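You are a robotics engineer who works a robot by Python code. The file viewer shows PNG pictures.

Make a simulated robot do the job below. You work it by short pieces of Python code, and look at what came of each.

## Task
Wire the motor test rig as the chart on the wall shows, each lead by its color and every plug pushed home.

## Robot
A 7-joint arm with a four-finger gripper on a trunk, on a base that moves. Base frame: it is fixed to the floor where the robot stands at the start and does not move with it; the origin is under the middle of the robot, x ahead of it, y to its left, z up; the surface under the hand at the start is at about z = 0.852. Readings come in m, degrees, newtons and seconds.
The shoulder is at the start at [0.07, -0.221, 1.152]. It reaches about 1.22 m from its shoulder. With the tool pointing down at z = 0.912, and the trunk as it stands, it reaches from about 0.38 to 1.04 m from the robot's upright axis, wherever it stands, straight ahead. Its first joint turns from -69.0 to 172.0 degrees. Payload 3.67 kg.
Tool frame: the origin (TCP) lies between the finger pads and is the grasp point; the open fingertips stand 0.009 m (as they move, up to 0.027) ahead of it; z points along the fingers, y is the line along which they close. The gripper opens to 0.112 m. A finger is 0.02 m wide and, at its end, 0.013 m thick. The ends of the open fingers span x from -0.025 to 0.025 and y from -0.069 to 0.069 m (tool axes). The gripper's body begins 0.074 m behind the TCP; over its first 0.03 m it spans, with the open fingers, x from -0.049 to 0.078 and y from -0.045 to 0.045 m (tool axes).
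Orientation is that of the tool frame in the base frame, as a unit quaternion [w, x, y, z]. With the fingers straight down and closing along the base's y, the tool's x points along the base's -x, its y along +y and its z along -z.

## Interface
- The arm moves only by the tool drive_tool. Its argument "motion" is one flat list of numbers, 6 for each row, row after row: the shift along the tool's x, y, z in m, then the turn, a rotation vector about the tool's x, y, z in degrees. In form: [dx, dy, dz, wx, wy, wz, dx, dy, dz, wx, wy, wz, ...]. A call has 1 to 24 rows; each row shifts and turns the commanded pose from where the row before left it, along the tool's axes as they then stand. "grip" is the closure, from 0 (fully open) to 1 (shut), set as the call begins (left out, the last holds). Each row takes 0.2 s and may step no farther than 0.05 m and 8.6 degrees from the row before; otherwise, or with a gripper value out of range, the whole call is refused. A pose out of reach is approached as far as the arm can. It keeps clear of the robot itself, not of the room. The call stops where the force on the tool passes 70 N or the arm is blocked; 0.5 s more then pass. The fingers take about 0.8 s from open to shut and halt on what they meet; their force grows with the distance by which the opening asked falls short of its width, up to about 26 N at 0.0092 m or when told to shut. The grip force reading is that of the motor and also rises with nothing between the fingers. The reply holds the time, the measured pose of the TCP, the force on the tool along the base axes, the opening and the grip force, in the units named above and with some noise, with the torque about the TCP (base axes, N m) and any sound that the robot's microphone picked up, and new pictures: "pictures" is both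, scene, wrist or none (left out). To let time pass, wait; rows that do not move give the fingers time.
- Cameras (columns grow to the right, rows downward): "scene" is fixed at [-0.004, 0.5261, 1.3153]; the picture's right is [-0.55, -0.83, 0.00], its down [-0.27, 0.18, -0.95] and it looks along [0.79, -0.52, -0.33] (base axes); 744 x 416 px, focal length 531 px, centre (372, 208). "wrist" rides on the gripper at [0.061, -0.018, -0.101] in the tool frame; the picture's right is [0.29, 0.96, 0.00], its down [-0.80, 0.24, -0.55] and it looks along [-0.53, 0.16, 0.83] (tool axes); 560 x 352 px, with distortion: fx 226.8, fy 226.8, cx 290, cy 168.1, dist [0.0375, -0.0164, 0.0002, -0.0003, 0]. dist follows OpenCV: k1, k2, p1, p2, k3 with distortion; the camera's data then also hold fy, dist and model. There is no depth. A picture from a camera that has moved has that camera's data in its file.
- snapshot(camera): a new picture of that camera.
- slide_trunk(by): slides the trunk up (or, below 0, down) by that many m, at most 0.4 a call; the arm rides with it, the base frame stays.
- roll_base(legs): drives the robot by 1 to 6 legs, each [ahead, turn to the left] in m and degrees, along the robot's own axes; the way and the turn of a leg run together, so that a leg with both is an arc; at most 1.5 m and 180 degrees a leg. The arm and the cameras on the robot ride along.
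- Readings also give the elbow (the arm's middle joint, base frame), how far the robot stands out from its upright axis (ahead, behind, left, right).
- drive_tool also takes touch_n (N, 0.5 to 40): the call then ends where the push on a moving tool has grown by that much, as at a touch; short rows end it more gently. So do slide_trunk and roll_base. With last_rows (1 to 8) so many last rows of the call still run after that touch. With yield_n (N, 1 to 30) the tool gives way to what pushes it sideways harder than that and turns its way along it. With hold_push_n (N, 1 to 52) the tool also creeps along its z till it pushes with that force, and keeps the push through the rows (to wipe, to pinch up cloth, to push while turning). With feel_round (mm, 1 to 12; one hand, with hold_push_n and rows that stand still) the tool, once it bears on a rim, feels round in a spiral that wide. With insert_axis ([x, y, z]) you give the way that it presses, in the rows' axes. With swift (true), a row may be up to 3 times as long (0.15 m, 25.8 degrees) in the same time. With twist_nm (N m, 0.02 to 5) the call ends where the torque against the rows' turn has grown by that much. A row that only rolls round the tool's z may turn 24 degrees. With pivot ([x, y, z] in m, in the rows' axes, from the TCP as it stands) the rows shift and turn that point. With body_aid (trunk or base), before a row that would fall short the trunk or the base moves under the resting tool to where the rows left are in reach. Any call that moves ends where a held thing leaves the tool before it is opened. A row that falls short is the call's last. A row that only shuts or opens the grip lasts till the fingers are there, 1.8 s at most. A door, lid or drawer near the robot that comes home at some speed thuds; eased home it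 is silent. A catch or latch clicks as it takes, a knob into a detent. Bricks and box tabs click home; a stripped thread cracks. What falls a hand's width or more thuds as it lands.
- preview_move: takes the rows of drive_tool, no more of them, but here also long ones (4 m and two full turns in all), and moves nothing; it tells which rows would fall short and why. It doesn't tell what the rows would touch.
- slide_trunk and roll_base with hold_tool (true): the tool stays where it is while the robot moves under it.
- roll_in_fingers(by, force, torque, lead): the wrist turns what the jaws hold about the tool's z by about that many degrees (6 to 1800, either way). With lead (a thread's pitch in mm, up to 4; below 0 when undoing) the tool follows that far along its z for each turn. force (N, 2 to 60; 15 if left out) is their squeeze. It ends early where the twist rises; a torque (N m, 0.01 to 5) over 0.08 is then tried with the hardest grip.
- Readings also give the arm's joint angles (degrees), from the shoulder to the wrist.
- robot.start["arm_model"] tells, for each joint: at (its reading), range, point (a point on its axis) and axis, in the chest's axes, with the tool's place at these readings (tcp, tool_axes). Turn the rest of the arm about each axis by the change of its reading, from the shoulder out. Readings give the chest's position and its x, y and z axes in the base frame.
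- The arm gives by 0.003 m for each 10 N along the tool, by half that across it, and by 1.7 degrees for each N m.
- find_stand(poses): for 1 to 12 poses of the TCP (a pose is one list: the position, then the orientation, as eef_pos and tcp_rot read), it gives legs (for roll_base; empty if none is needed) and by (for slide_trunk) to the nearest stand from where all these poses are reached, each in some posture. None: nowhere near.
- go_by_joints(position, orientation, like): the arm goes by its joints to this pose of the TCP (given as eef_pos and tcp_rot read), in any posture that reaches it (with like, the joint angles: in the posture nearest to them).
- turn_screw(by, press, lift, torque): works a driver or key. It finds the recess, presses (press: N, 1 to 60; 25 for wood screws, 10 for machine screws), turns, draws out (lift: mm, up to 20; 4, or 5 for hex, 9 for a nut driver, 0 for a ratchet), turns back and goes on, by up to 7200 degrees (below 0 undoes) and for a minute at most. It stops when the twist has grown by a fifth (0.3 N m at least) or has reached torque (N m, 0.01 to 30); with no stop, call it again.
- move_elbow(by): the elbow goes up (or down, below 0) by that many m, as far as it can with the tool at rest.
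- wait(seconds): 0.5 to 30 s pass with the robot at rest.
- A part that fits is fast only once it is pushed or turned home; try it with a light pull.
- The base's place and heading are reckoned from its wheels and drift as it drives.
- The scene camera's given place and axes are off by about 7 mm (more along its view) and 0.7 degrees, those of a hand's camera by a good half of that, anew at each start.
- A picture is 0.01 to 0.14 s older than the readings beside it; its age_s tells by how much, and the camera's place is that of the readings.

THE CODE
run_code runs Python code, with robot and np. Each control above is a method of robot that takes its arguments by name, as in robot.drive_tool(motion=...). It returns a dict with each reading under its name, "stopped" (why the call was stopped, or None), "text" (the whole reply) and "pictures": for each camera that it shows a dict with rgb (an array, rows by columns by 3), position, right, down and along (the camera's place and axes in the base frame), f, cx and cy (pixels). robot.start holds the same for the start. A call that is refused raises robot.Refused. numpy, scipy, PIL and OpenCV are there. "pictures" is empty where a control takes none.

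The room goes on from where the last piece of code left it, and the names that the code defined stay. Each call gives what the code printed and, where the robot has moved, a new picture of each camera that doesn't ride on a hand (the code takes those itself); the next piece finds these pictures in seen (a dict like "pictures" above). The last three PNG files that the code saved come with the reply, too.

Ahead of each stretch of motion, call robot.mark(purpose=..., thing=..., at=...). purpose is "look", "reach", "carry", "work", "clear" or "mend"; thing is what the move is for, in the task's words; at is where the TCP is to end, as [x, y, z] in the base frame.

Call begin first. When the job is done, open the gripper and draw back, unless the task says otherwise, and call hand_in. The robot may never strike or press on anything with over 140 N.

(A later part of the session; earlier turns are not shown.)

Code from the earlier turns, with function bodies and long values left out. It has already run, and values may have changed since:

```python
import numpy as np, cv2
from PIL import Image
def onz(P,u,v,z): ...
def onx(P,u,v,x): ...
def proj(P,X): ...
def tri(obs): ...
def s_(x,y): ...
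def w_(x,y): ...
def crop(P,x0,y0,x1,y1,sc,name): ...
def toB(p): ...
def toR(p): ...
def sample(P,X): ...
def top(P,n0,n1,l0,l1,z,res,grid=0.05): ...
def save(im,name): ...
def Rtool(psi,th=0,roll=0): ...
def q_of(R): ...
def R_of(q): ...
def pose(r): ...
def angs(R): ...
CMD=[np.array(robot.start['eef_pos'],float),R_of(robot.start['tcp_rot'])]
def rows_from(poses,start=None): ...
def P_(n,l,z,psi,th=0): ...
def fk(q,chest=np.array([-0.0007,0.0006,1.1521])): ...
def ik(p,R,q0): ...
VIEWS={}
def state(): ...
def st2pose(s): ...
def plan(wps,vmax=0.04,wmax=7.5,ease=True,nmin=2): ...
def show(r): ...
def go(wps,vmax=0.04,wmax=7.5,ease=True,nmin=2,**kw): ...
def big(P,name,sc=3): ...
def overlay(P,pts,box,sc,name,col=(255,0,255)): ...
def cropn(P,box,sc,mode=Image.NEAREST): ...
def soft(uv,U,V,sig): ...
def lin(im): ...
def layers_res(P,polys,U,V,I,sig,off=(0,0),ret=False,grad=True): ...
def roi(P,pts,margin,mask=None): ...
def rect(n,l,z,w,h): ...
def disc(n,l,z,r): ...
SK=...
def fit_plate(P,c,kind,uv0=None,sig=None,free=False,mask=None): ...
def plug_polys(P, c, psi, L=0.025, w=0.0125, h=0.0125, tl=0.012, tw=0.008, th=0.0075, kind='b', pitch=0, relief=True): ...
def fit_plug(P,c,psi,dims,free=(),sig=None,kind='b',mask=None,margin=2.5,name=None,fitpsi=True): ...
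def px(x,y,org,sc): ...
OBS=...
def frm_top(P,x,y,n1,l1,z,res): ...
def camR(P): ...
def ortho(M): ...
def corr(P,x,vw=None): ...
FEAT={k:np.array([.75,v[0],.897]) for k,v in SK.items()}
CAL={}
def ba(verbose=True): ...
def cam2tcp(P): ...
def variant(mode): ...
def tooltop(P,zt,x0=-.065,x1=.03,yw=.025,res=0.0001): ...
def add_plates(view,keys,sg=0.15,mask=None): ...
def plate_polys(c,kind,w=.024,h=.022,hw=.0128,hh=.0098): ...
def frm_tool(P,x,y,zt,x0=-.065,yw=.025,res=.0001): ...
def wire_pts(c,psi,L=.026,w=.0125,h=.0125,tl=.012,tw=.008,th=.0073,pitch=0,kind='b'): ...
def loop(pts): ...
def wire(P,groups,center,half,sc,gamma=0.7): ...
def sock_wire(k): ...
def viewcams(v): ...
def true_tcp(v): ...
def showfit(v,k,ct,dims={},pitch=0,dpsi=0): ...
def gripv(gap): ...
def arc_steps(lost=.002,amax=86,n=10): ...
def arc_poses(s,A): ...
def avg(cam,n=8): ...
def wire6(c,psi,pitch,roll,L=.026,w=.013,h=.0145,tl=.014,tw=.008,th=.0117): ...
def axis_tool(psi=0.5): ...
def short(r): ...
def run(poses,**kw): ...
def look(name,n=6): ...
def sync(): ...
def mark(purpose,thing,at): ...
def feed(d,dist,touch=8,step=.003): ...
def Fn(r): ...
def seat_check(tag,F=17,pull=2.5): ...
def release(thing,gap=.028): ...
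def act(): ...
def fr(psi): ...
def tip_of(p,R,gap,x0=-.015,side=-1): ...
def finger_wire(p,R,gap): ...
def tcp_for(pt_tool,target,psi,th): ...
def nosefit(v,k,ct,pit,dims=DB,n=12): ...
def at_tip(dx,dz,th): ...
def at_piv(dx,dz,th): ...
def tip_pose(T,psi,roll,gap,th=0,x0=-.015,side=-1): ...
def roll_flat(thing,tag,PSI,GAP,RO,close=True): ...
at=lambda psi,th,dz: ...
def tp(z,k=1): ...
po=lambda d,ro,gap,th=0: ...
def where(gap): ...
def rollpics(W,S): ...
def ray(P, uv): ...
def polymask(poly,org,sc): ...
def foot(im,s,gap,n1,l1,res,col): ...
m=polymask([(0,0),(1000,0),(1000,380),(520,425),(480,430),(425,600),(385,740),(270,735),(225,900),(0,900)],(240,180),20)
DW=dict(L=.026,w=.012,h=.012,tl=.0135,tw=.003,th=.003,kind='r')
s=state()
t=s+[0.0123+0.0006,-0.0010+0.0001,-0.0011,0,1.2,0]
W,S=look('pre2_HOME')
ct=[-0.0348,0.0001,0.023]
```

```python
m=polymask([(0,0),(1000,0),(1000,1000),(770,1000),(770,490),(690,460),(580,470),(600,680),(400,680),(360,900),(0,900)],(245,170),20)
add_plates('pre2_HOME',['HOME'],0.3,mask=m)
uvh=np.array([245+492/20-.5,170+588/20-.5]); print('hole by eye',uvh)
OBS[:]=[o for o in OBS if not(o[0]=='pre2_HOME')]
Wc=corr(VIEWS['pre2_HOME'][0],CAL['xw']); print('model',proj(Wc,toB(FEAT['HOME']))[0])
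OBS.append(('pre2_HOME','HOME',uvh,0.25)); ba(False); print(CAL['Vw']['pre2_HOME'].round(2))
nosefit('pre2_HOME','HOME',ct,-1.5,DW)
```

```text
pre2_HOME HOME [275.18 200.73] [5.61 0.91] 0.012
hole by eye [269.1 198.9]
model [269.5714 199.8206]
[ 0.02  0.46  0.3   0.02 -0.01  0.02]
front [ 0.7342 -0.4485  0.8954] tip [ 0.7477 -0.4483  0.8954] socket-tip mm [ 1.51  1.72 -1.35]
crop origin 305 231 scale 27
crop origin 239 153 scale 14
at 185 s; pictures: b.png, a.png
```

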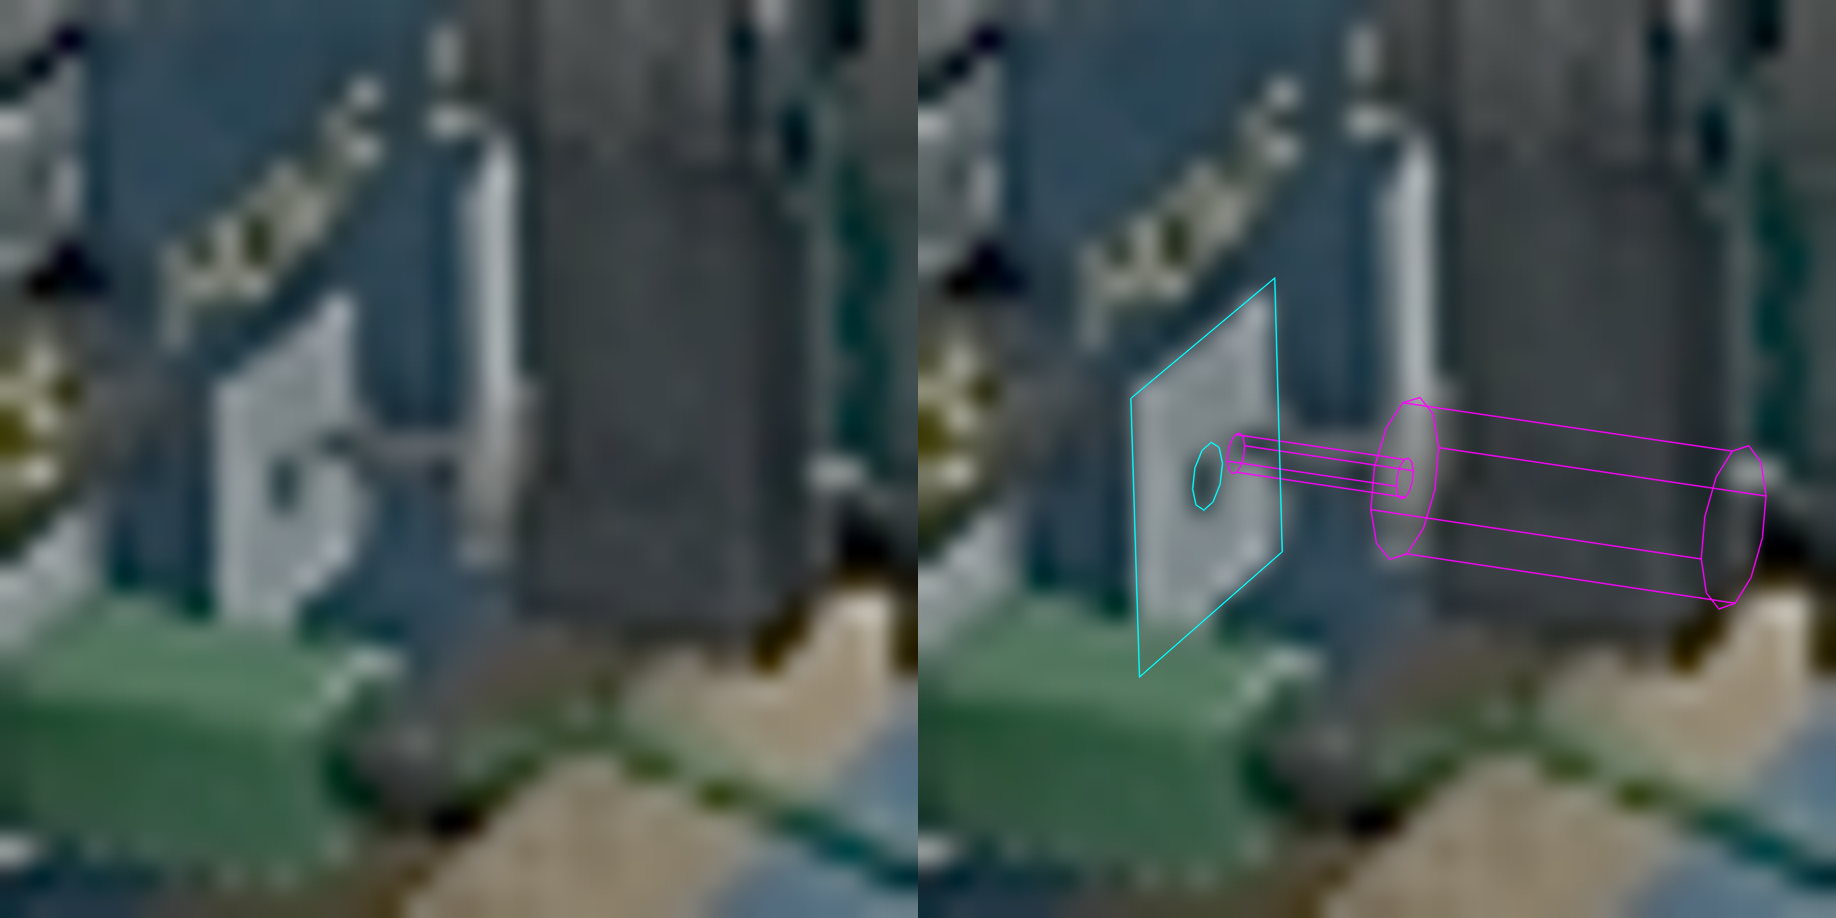

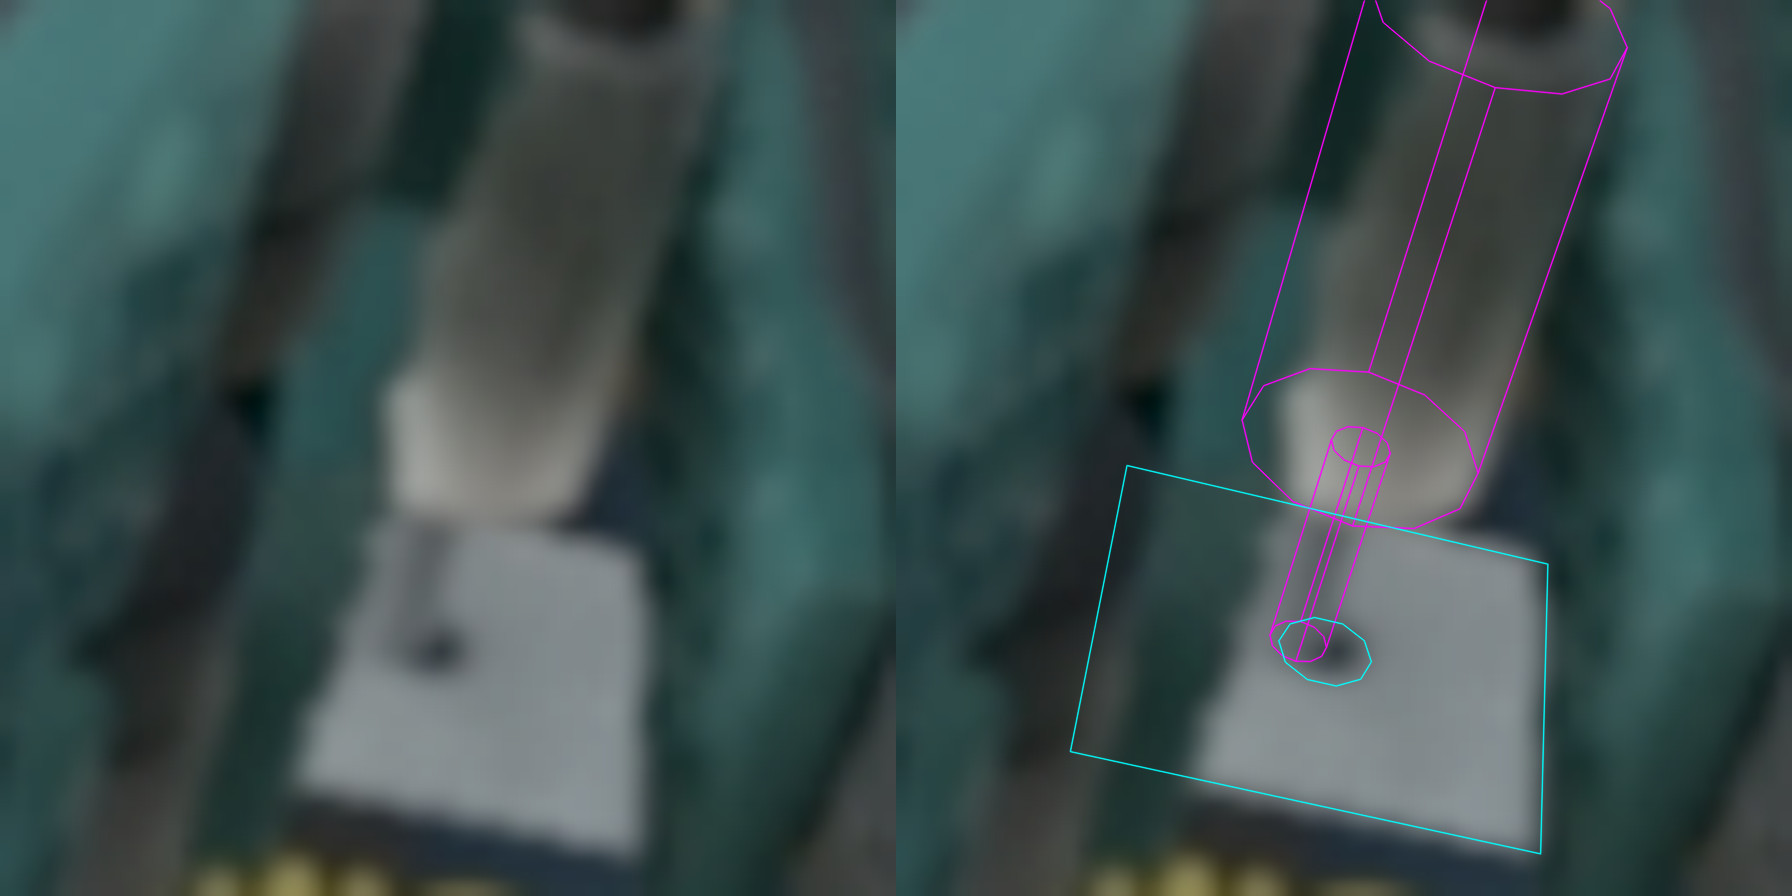

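```python
mark('work','white lead plug into HOME',tcp_for(ct,FEAT['HOME'],0.5,1.2))
s=state()
r=run([st2pose(s+[0.0003,0.0011,-0.0011,0,0,0]),st2pose(s+[0.0008,0.0015,-0.0015,0,0,0])])
W,S=look('pre3_HOME')
nosefit('pre3_HOME','HOME',ct,-1.5,DW)
save(cropn(W,(245,170,295,230),20,Image.BICUBIC),'c.png')
```

```text
[]
t 185.2 rig [ 0.7014 -0.4462  0.9136] ang [0.86 1.31 0.28] F [-0.4  0.6  0.2] T [-0.01 -0.01  0.01] gap 0.0121 25.7 stop None
cam-read mm [0.2 1.  1.6] cmd [ 0.7048 -0.4461  0.9135  0.5     1.2    -0.    ]
front [ 0.7367 -0.4455  0.8914] tip [ 0.7502 -0.4453  0.8914] socket-tip mm [-1.07 -1.25  2.67]
crop origin 303 233 scale 27
crop origin 239 153 scale 14
at 185 s; pictures: scene, b.png, a.png, c.png
```

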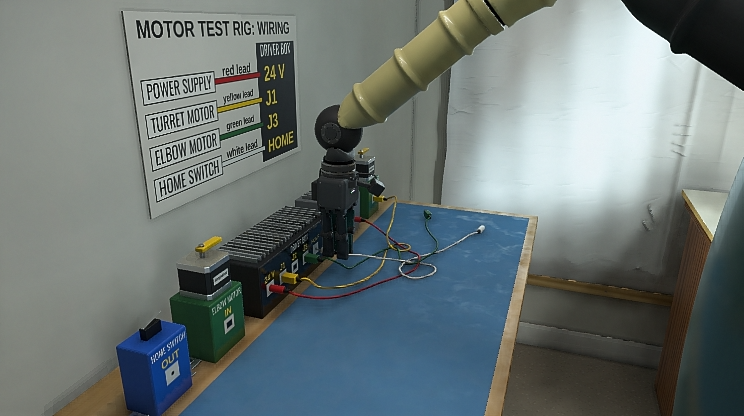

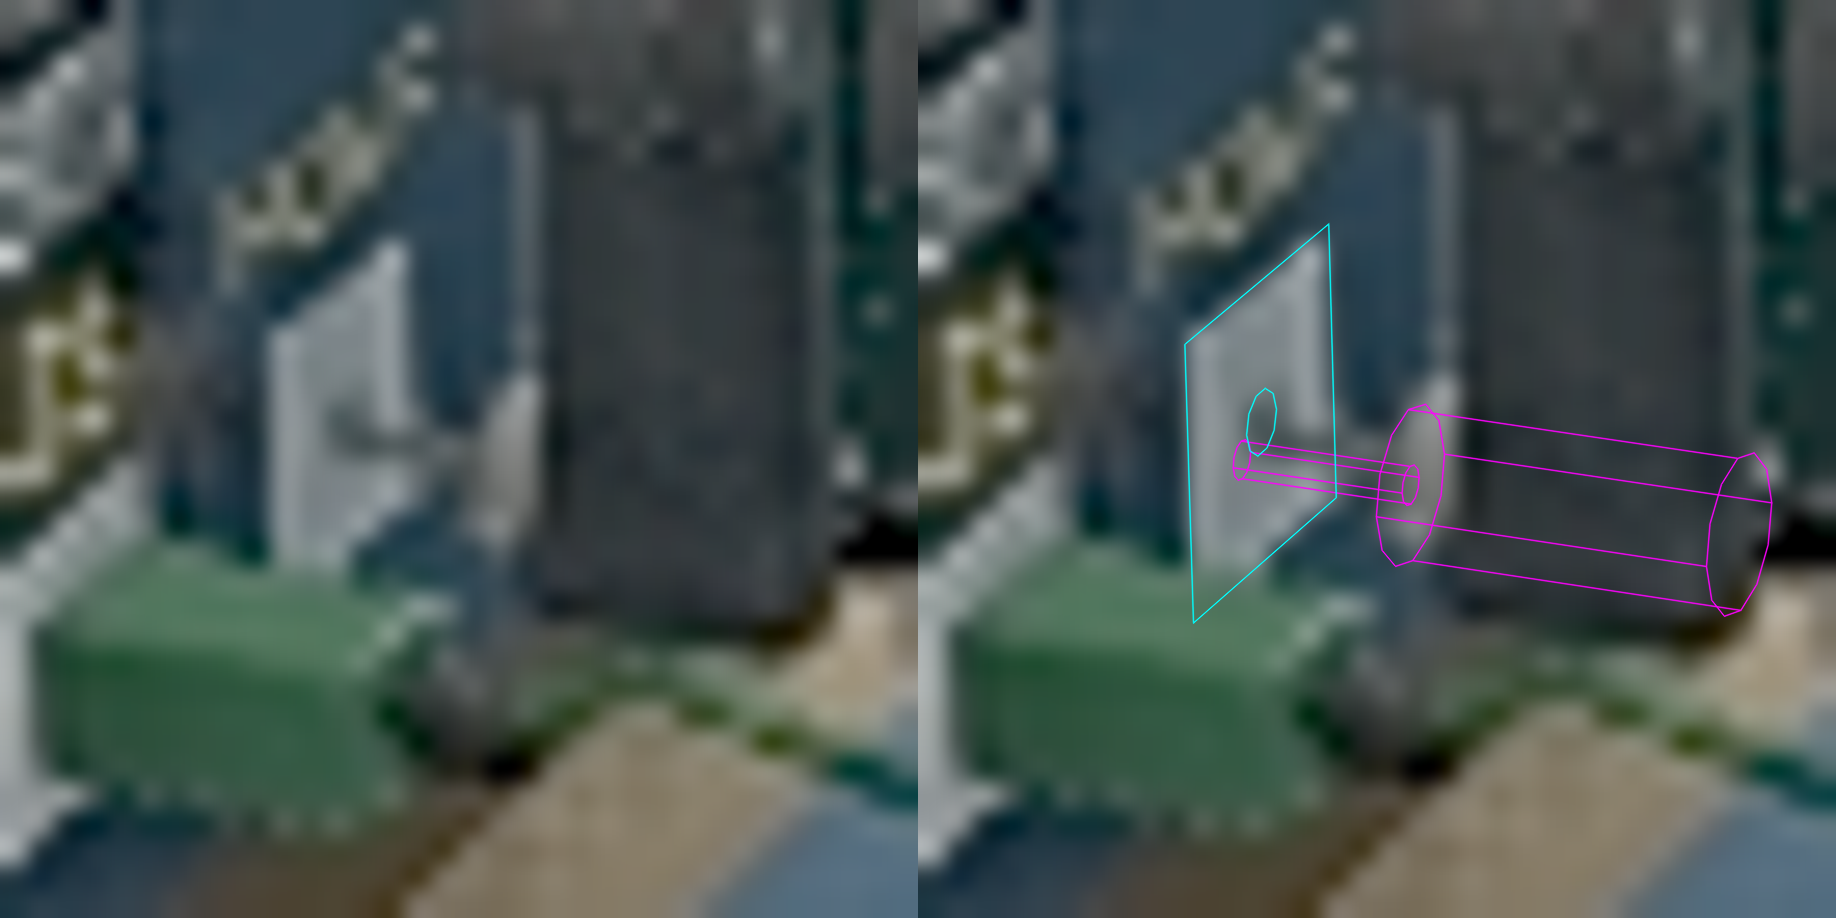

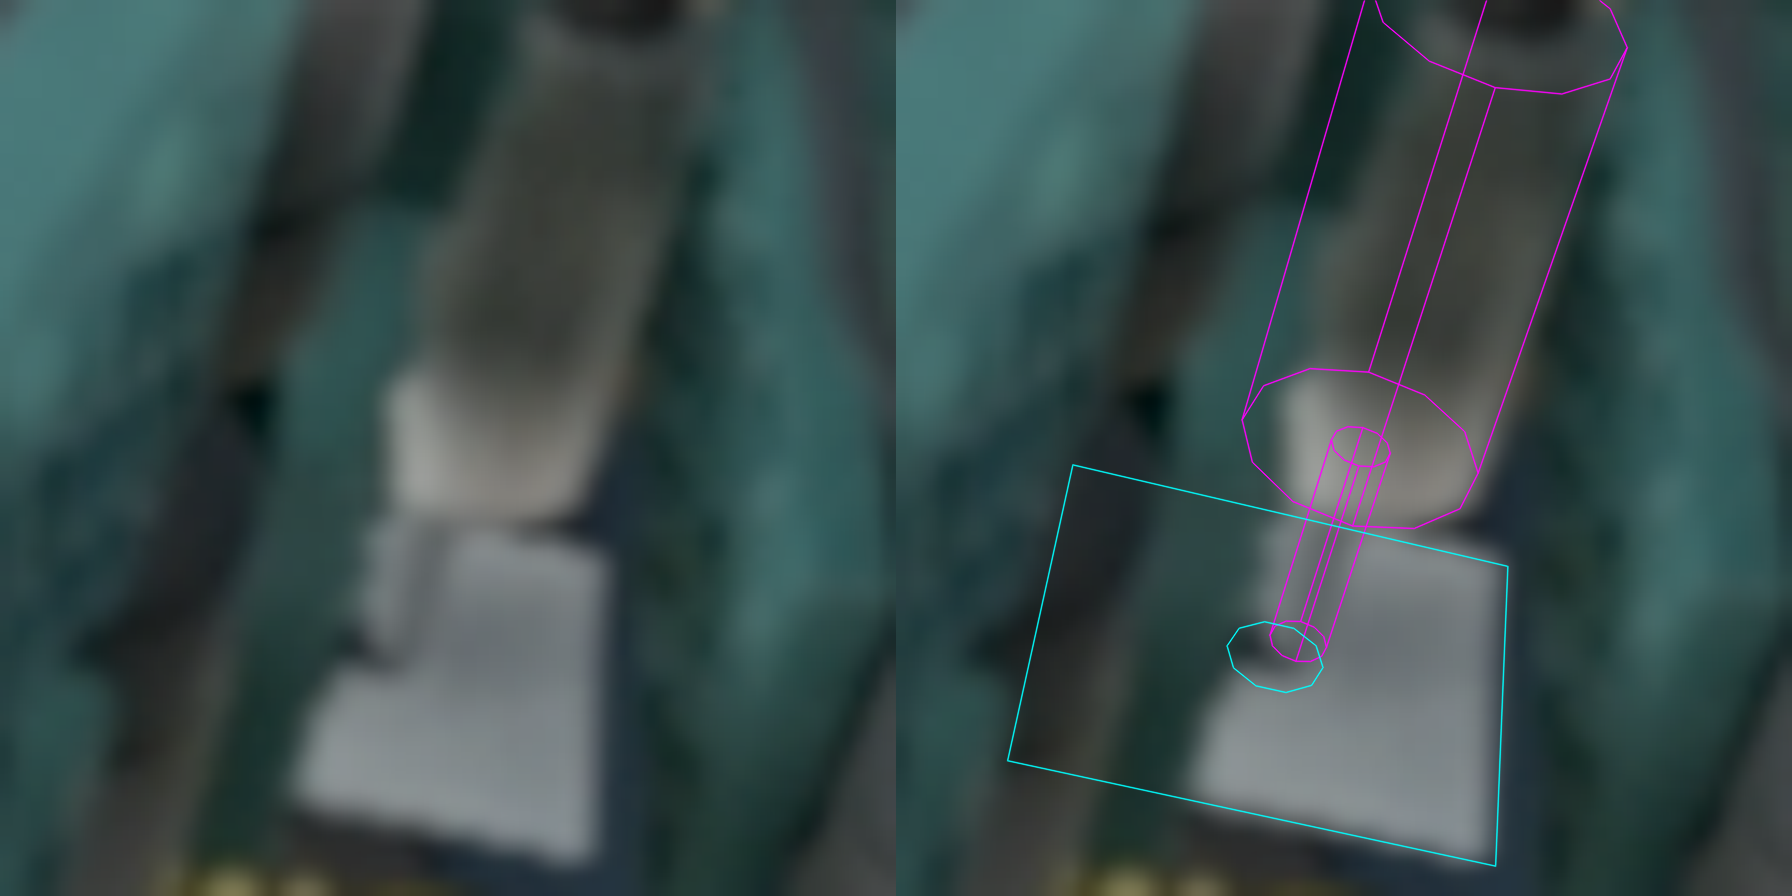

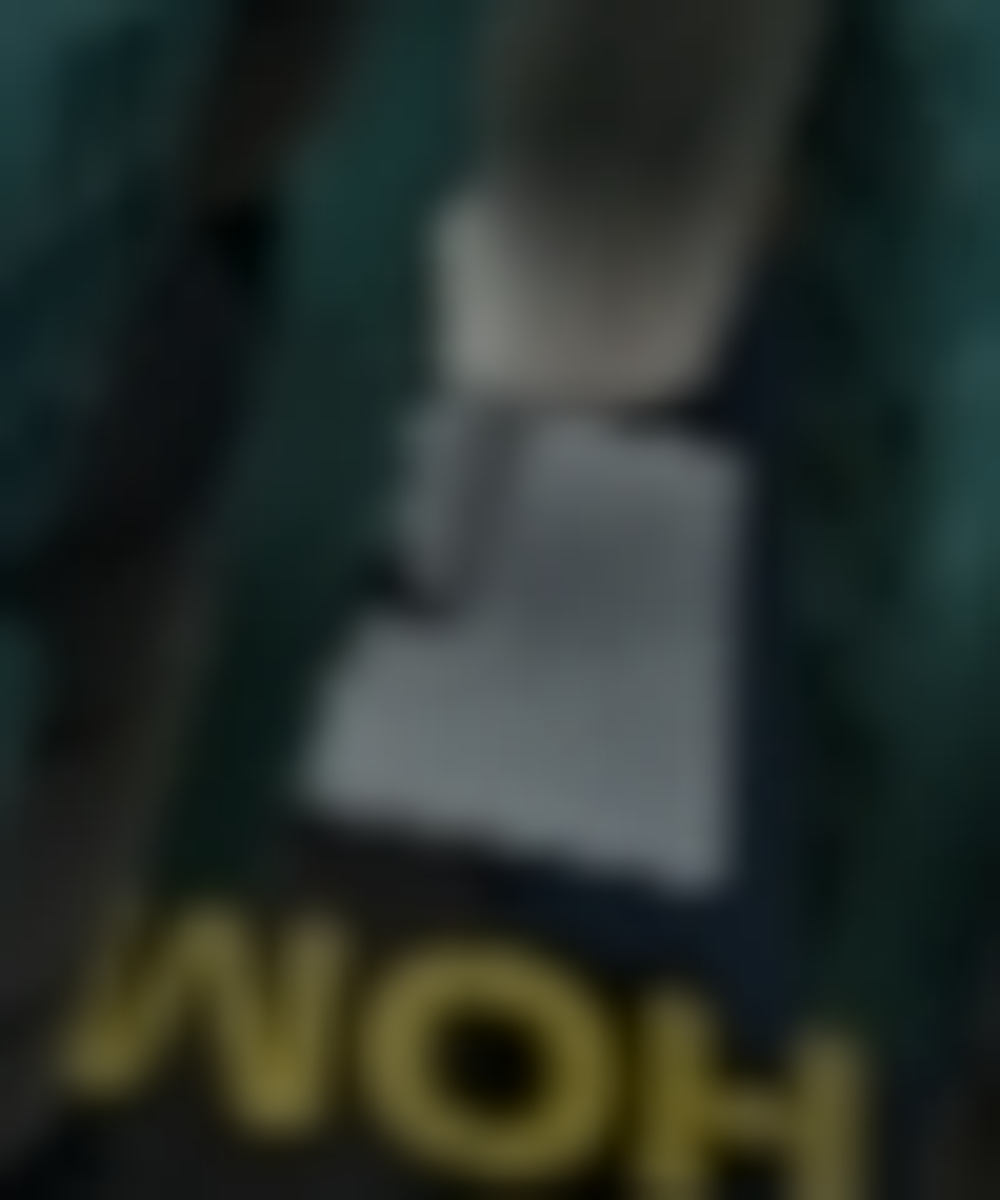

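```python
s=state(); f,_=fr(0.5)
d=np.array([0,-0.0008,0.0004,0,0,0])
ws=[s+d+np.r_[f*x,0,0,0] for x in (0.0005,0.002,0.005,0.008,0.011,0.014)]
r=run([st2pose(w) for w in ws],touch_n=6)
W,S=look('in_HOME')
nosefit('in_HOME','HOME',ct,-1.5,DW)
```

```text
["stopped in row 6: the force on the tool changed by as much as was asked; the commanded pose now lies on the row's line, as far along as the tool got"]
t 186.9 rig [ 0.707  -0.4468  0.9153] ang [0.71 1.12 0.1 ] F [ 0.6 -2.3 -1.4] T [-0.06  0.03 -0.09] gap 0.0121 25.6 stop stopped in row 6: the force on the tool changed by as much as was asked; the commanded pose now lies on the row's line, as far along as the tool got
cam-read mm [ 1.9 -0.1  0.6] cmd [ 0.707  -0.4468  0.9153  0.7092  1.1237  0.1019]
front [ 0.7423 -0.4462  0.893 ] tip [ 0.7558 -0.446   0.8929] socket-tip mm [-6.58 -0.5   1.13]
crop origin 301 232 scale 27
crop origin 239 153 scale 14
at 187 s; pictures: scene, b.png, a.png
```

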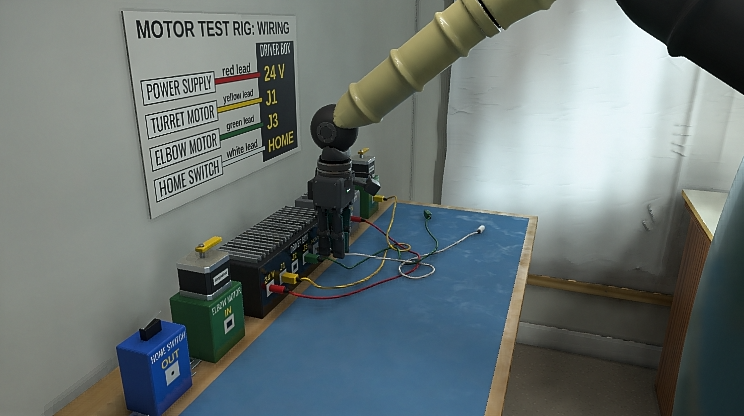

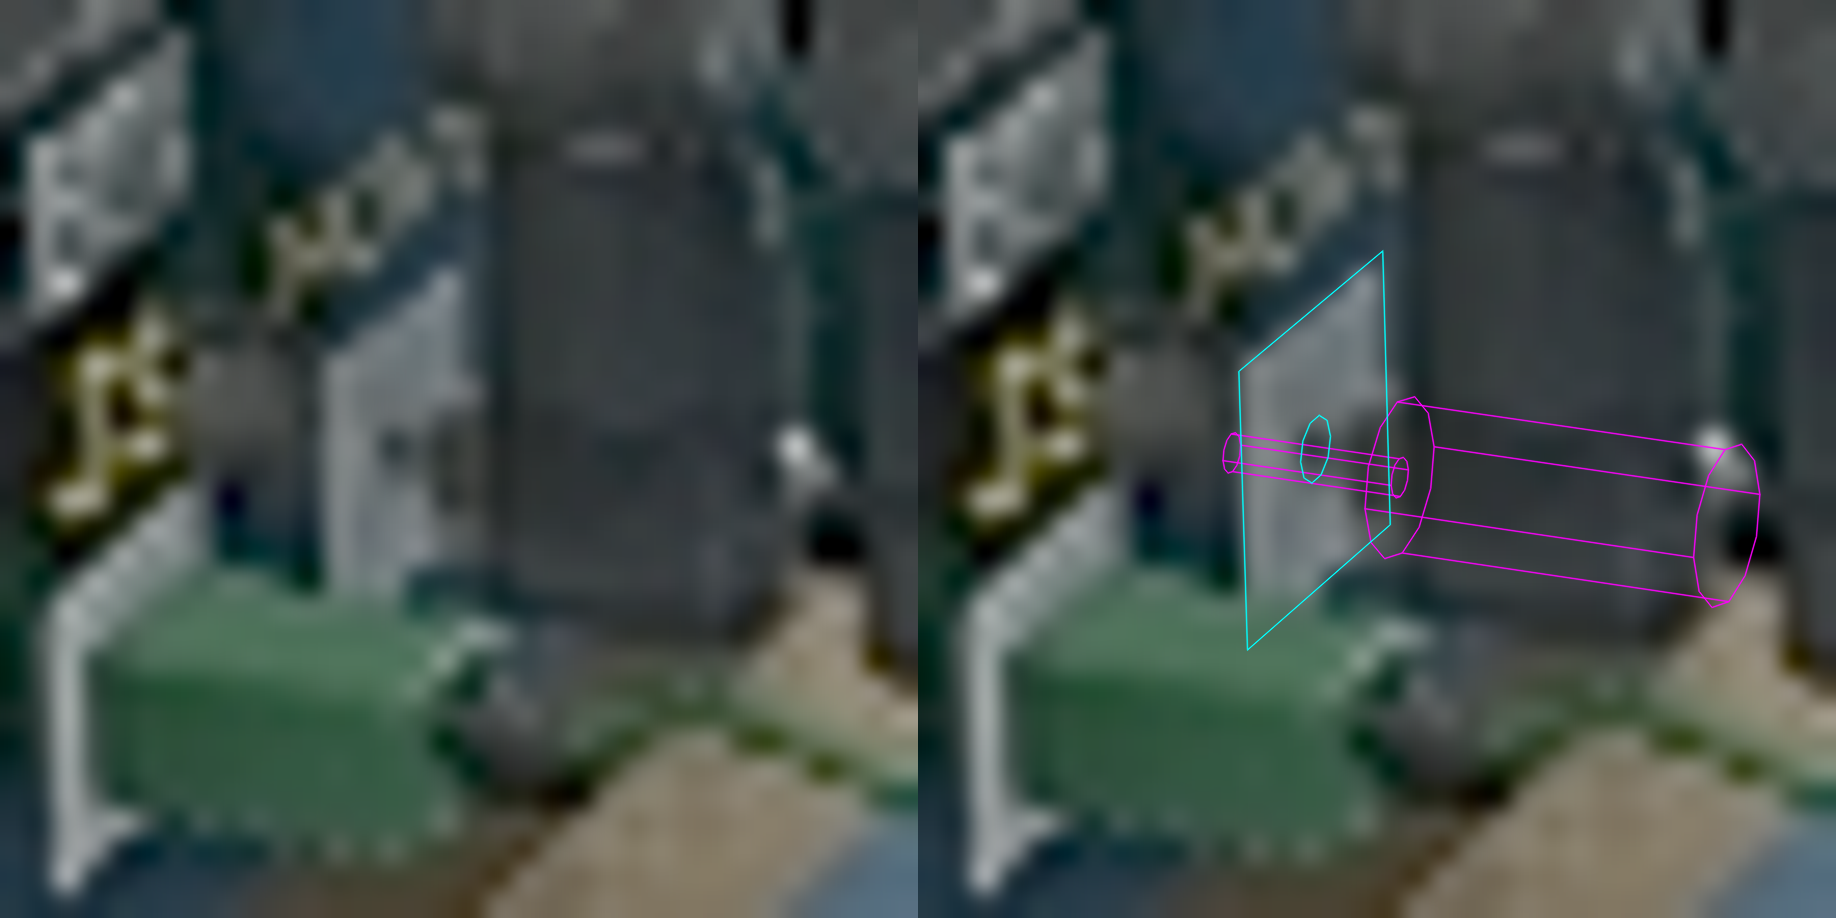

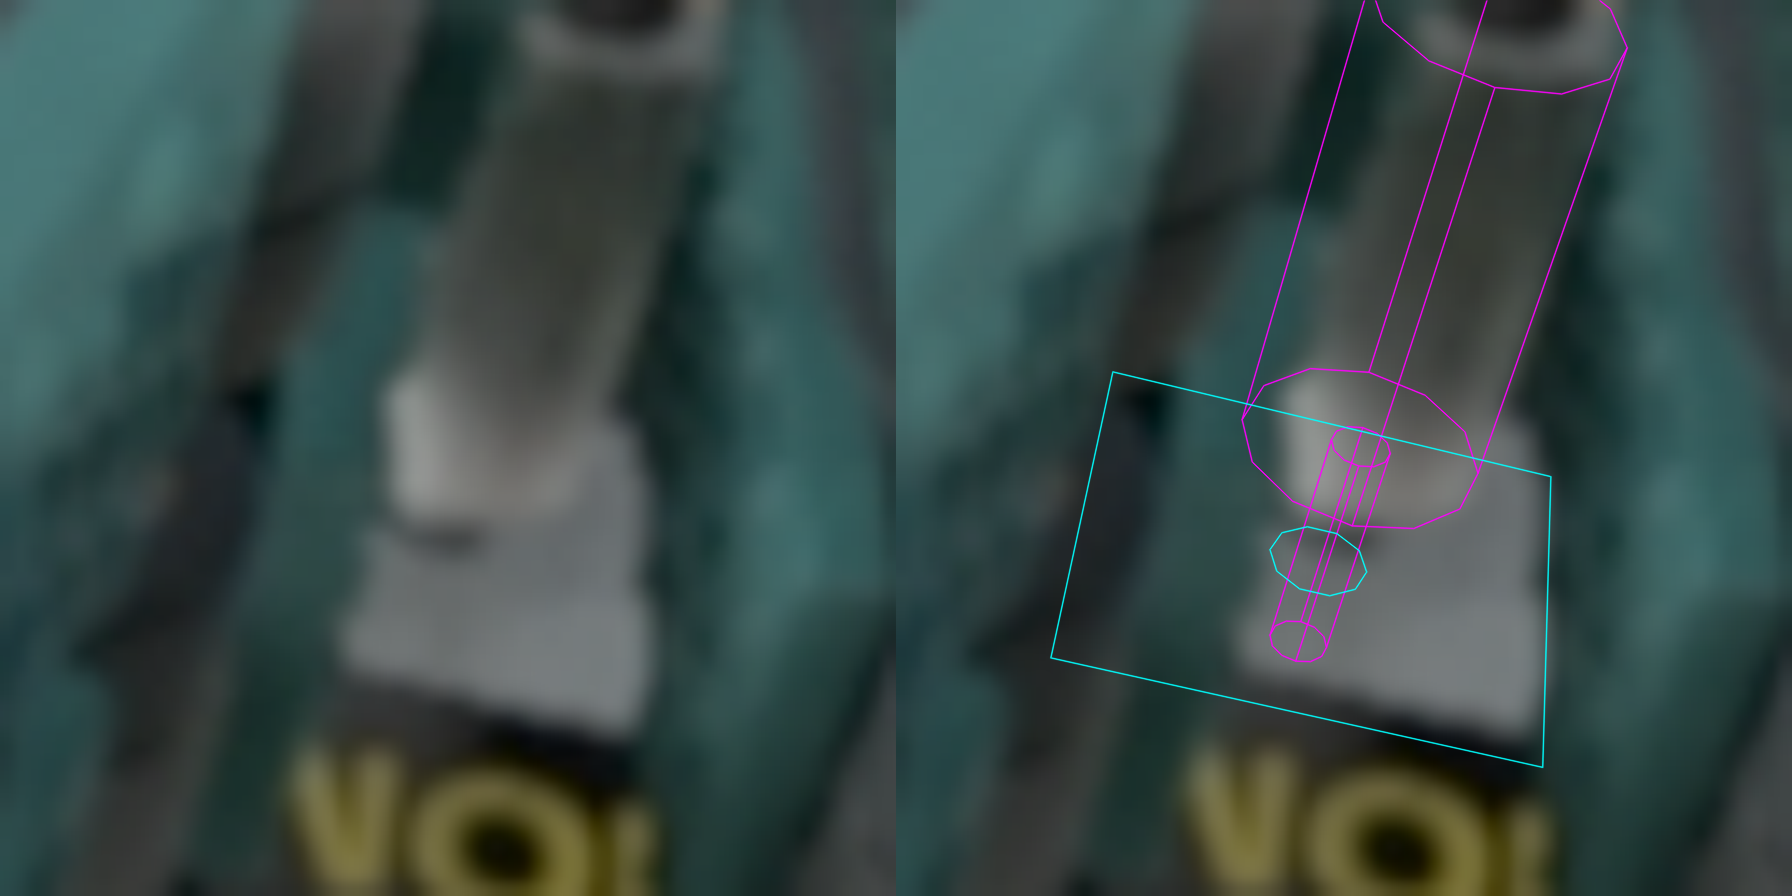

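```python
r=run([tuple(CMD)]*8,hold_push_n=19,insert_axis=axis_tool())
W,S=look('home_HOME')
nosefit('home_HOME','HOME',ct,-1.5,DW)
print(r['text'])
```

```text
['mean force: [-8.29, -7.25, -1.03]', 'heard: snap']
t 188.7 rig [ 0.7145 -0.4471  0.9174] ang [0.85 0.22 0.29] F [-19.5  -0.4  -1.6] T [ 0.03  0.53 -0.01] gap 0.0121 26.3 stop None
cam-read mm [ 1.  -0.  -0.6] cmd [ 0.7145 -0.4471  0.9174  0.8542  0.2196  0.2884]
front [ 0.7494 -0.4464  0.8945] tip [ 0.7629 -0.4462  0.8942] socket-tip mm [-13.7   -0.33  -0.21]
crop origin 298 230 scale 27
crop origin 239 153 scale 14
time_s: 188.7
eef_pos: [0.8399, 0.0707, 0.9174]
tcp_rot: [0.001, -0.323, 0.946, 0.003]
ft_force: [-15.4, -12.0, -1.6]
mean force: [-8.29, -7.25, -1.03]
wrist_torque: [-0.29, 0.44, -0.01]
finger_gap: 0.0121
grasp_force: 26.3
joint angles: [122.9, -3.7, 30.1, 77.8, -29.3, -52.1, 1.6]
elbow: [0.5202, -0.1721, 1.4079]
joints allow a turn about the tool's z of: [110.0, -190.0]
trunk travel left (down, up): [-0.599, 0.241]
robot x, y, heading: [-0.0024, -0.0016, 0.2]
stands out: [0.909, 0.28, 0.3, 0.3]
chest position: [-0.0014, -0.0026, 1.1508]
chest axes: [[1.0, -0.0002, 0.0008], [0.0002, 1.0, 0.001], [-0.0008, -0.001, 1.0]]
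heard: snap
at 189 s; pictures: scene, b.png, a.png
```

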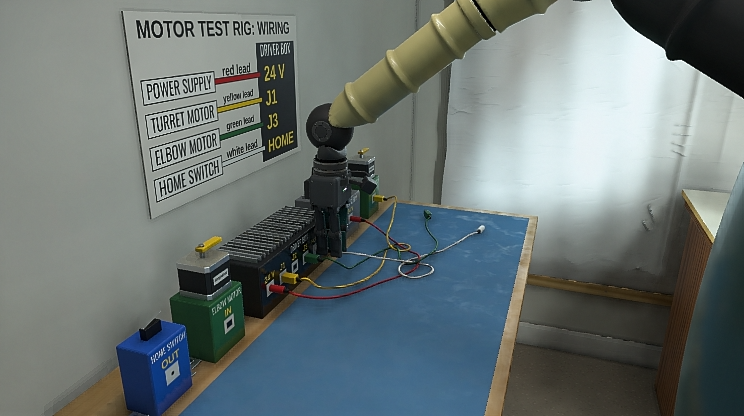

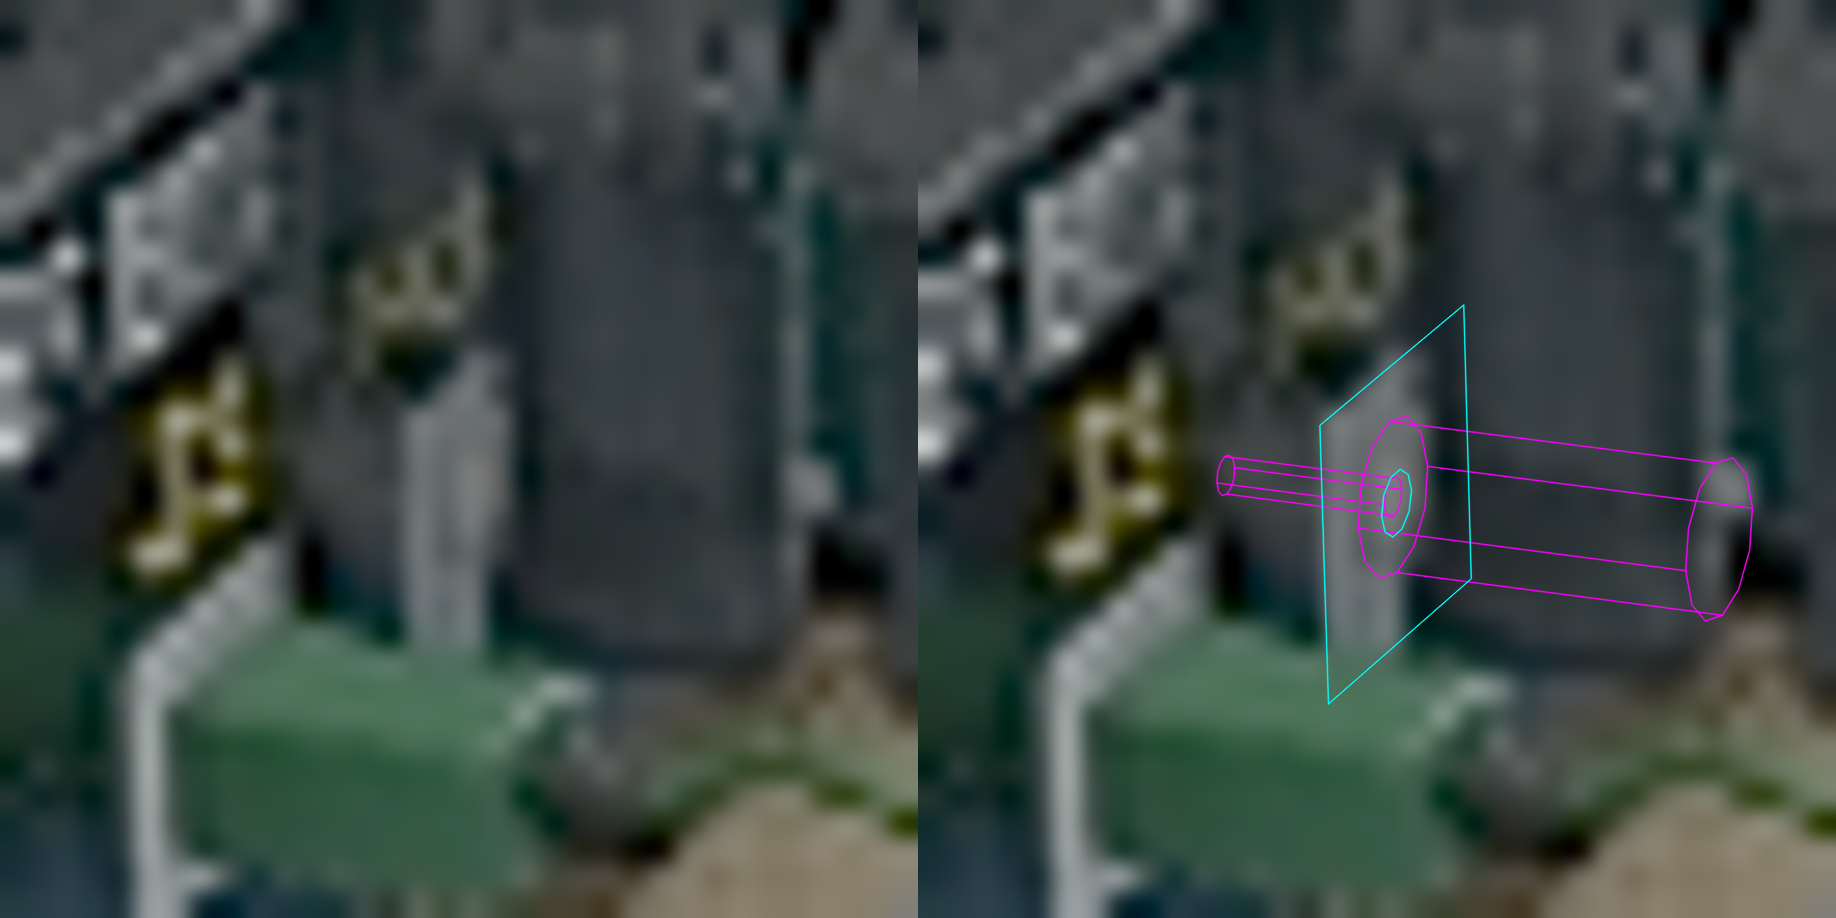

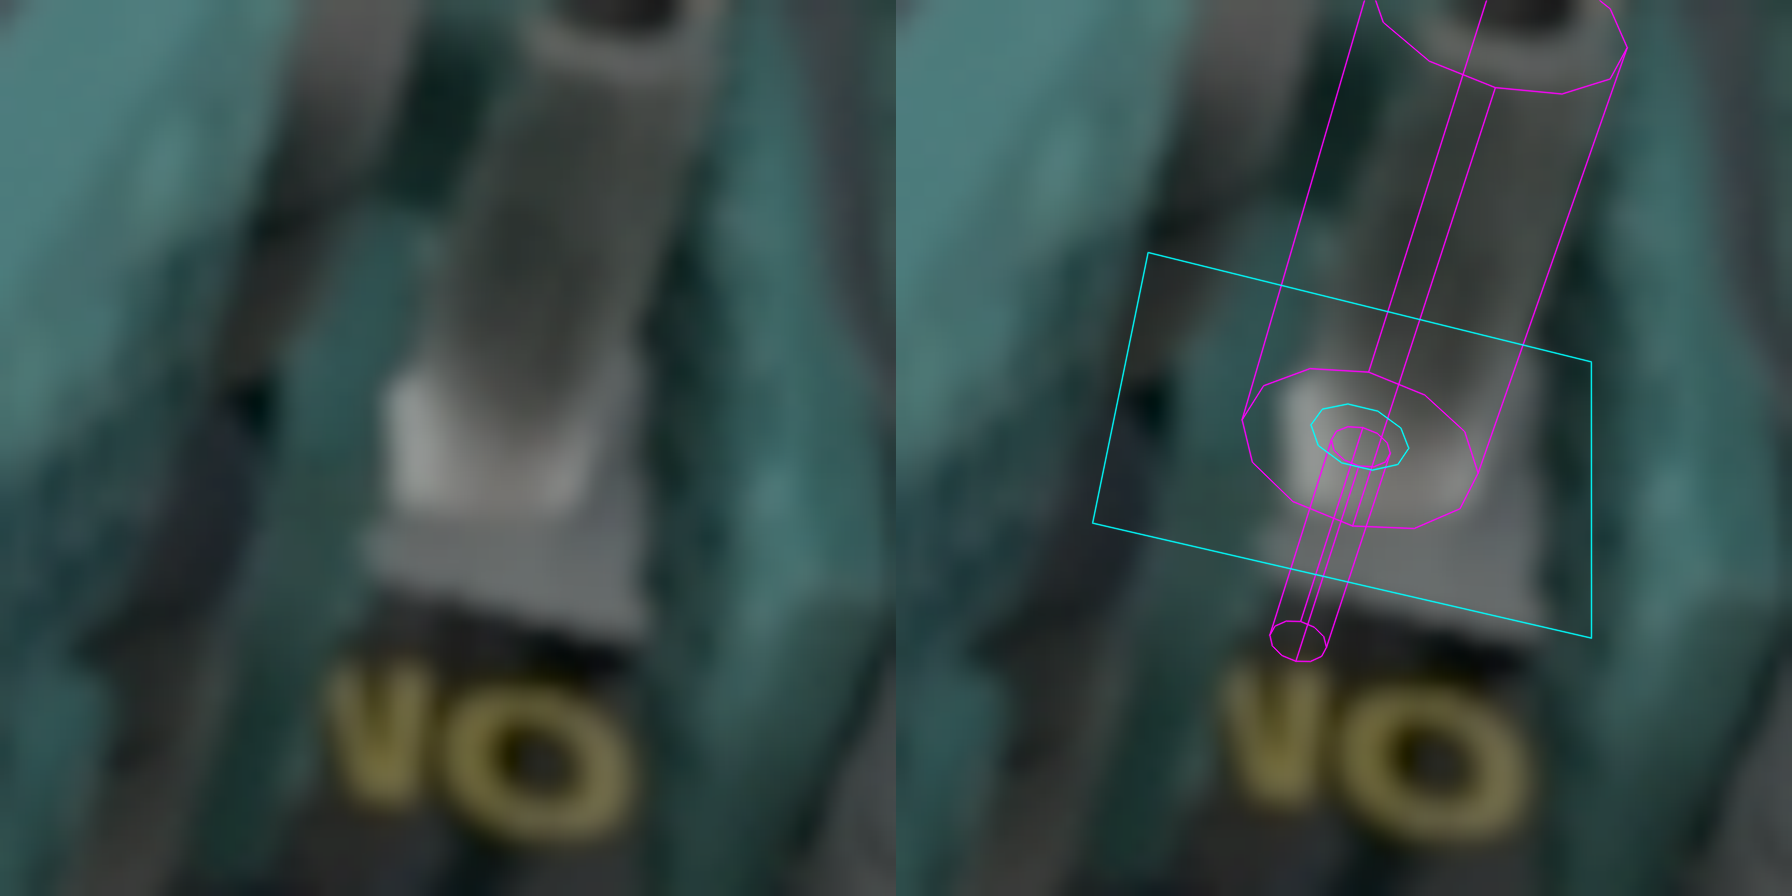

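```python
seat_check('HOME',F=19,pull=2.5)
```

```text
cam-read mm [ 1.  -0.  -0.6] cmd [ 0.7145 -0.4471  0.9174  0.8542  0.2196  0.2884]
[]
t 189.4 rig [ 0.7139 -0.4467  0.9151] ang [0.71 1.27 0.17] F [ 3.8 -1.  -1.1] T [-0.02  0.04 -0.07] gap 0.0121 25.7 stop None
cam-read mm [0.2 0.2 1.6] cmd [ 0.7066 -0.4472  0.9174  0.8542  0.2196  0.2884]
at 189 s; pictures: scene, a.png
```

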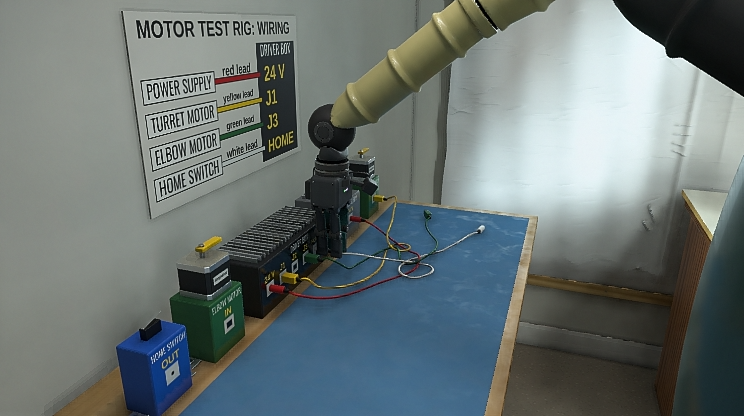

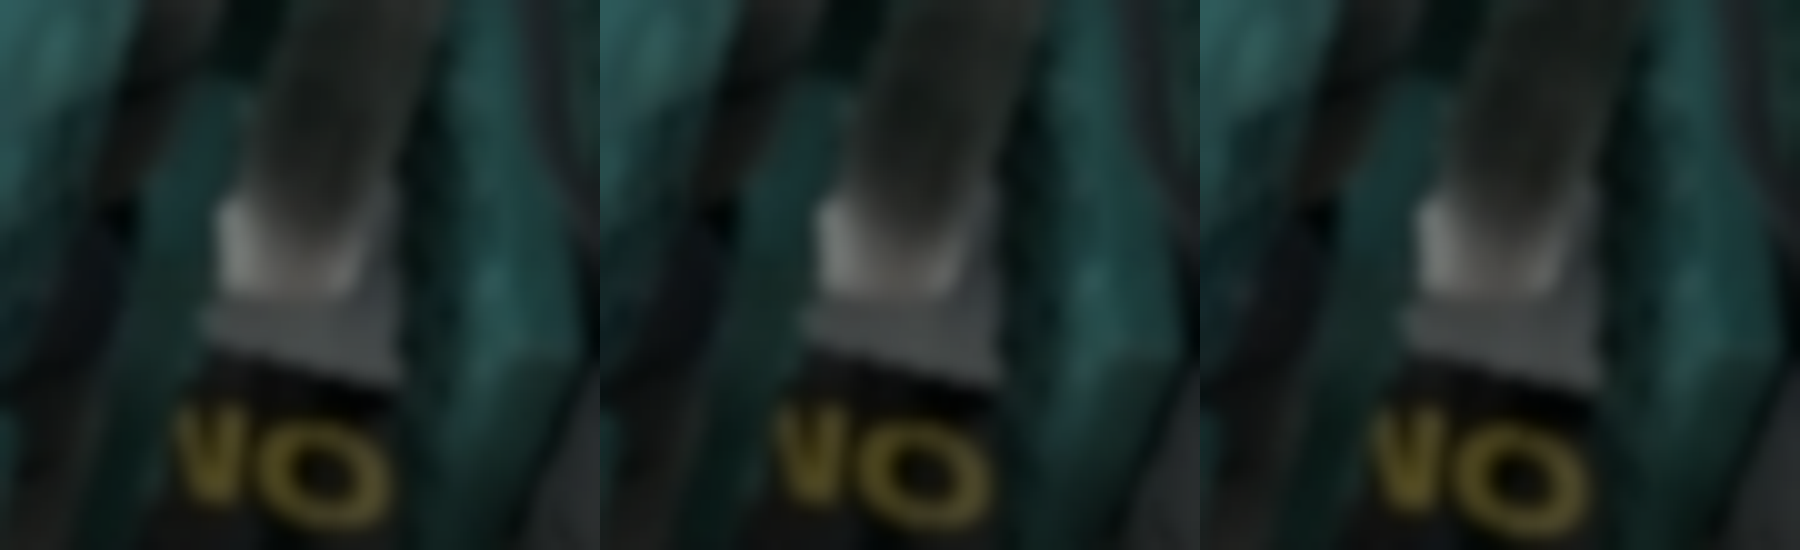

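```python
r=release('white lead plug')
W,S=look('afterHOME',8)
big(W,'w.png',3)
save(top(S,0.40,0.80,-0.92,-0.25,0.857,0.0004),'t.png')
cg=np.array([0.620,-0.823,0.8604])
G=[(wire6(cg,-57,0,0,w=0.013,h=0.0158),(255,0,255))]
save(wire(S,G,cg+[-.005,.01,0],16,28,gamma=.6),'b.png')
```

```text
[]
t 190.9 rig [ 0.7097 -0.4463  0.9397] ang [0.71 0.66 0.5 ] F [-0.1 -0.5  0. ] T [ 0.02  0.03 -0.01] gap 0.0277 0.0 stop None
cam-read mm [-1.7  0.   1.5] cmd [ 0.7079 -0.4467  0.9391  0.7102  0.8883  0.1735]
crop origin 410 197 scale 28
at 191 s; pictures: scene, w.png, t.png, b.png
```

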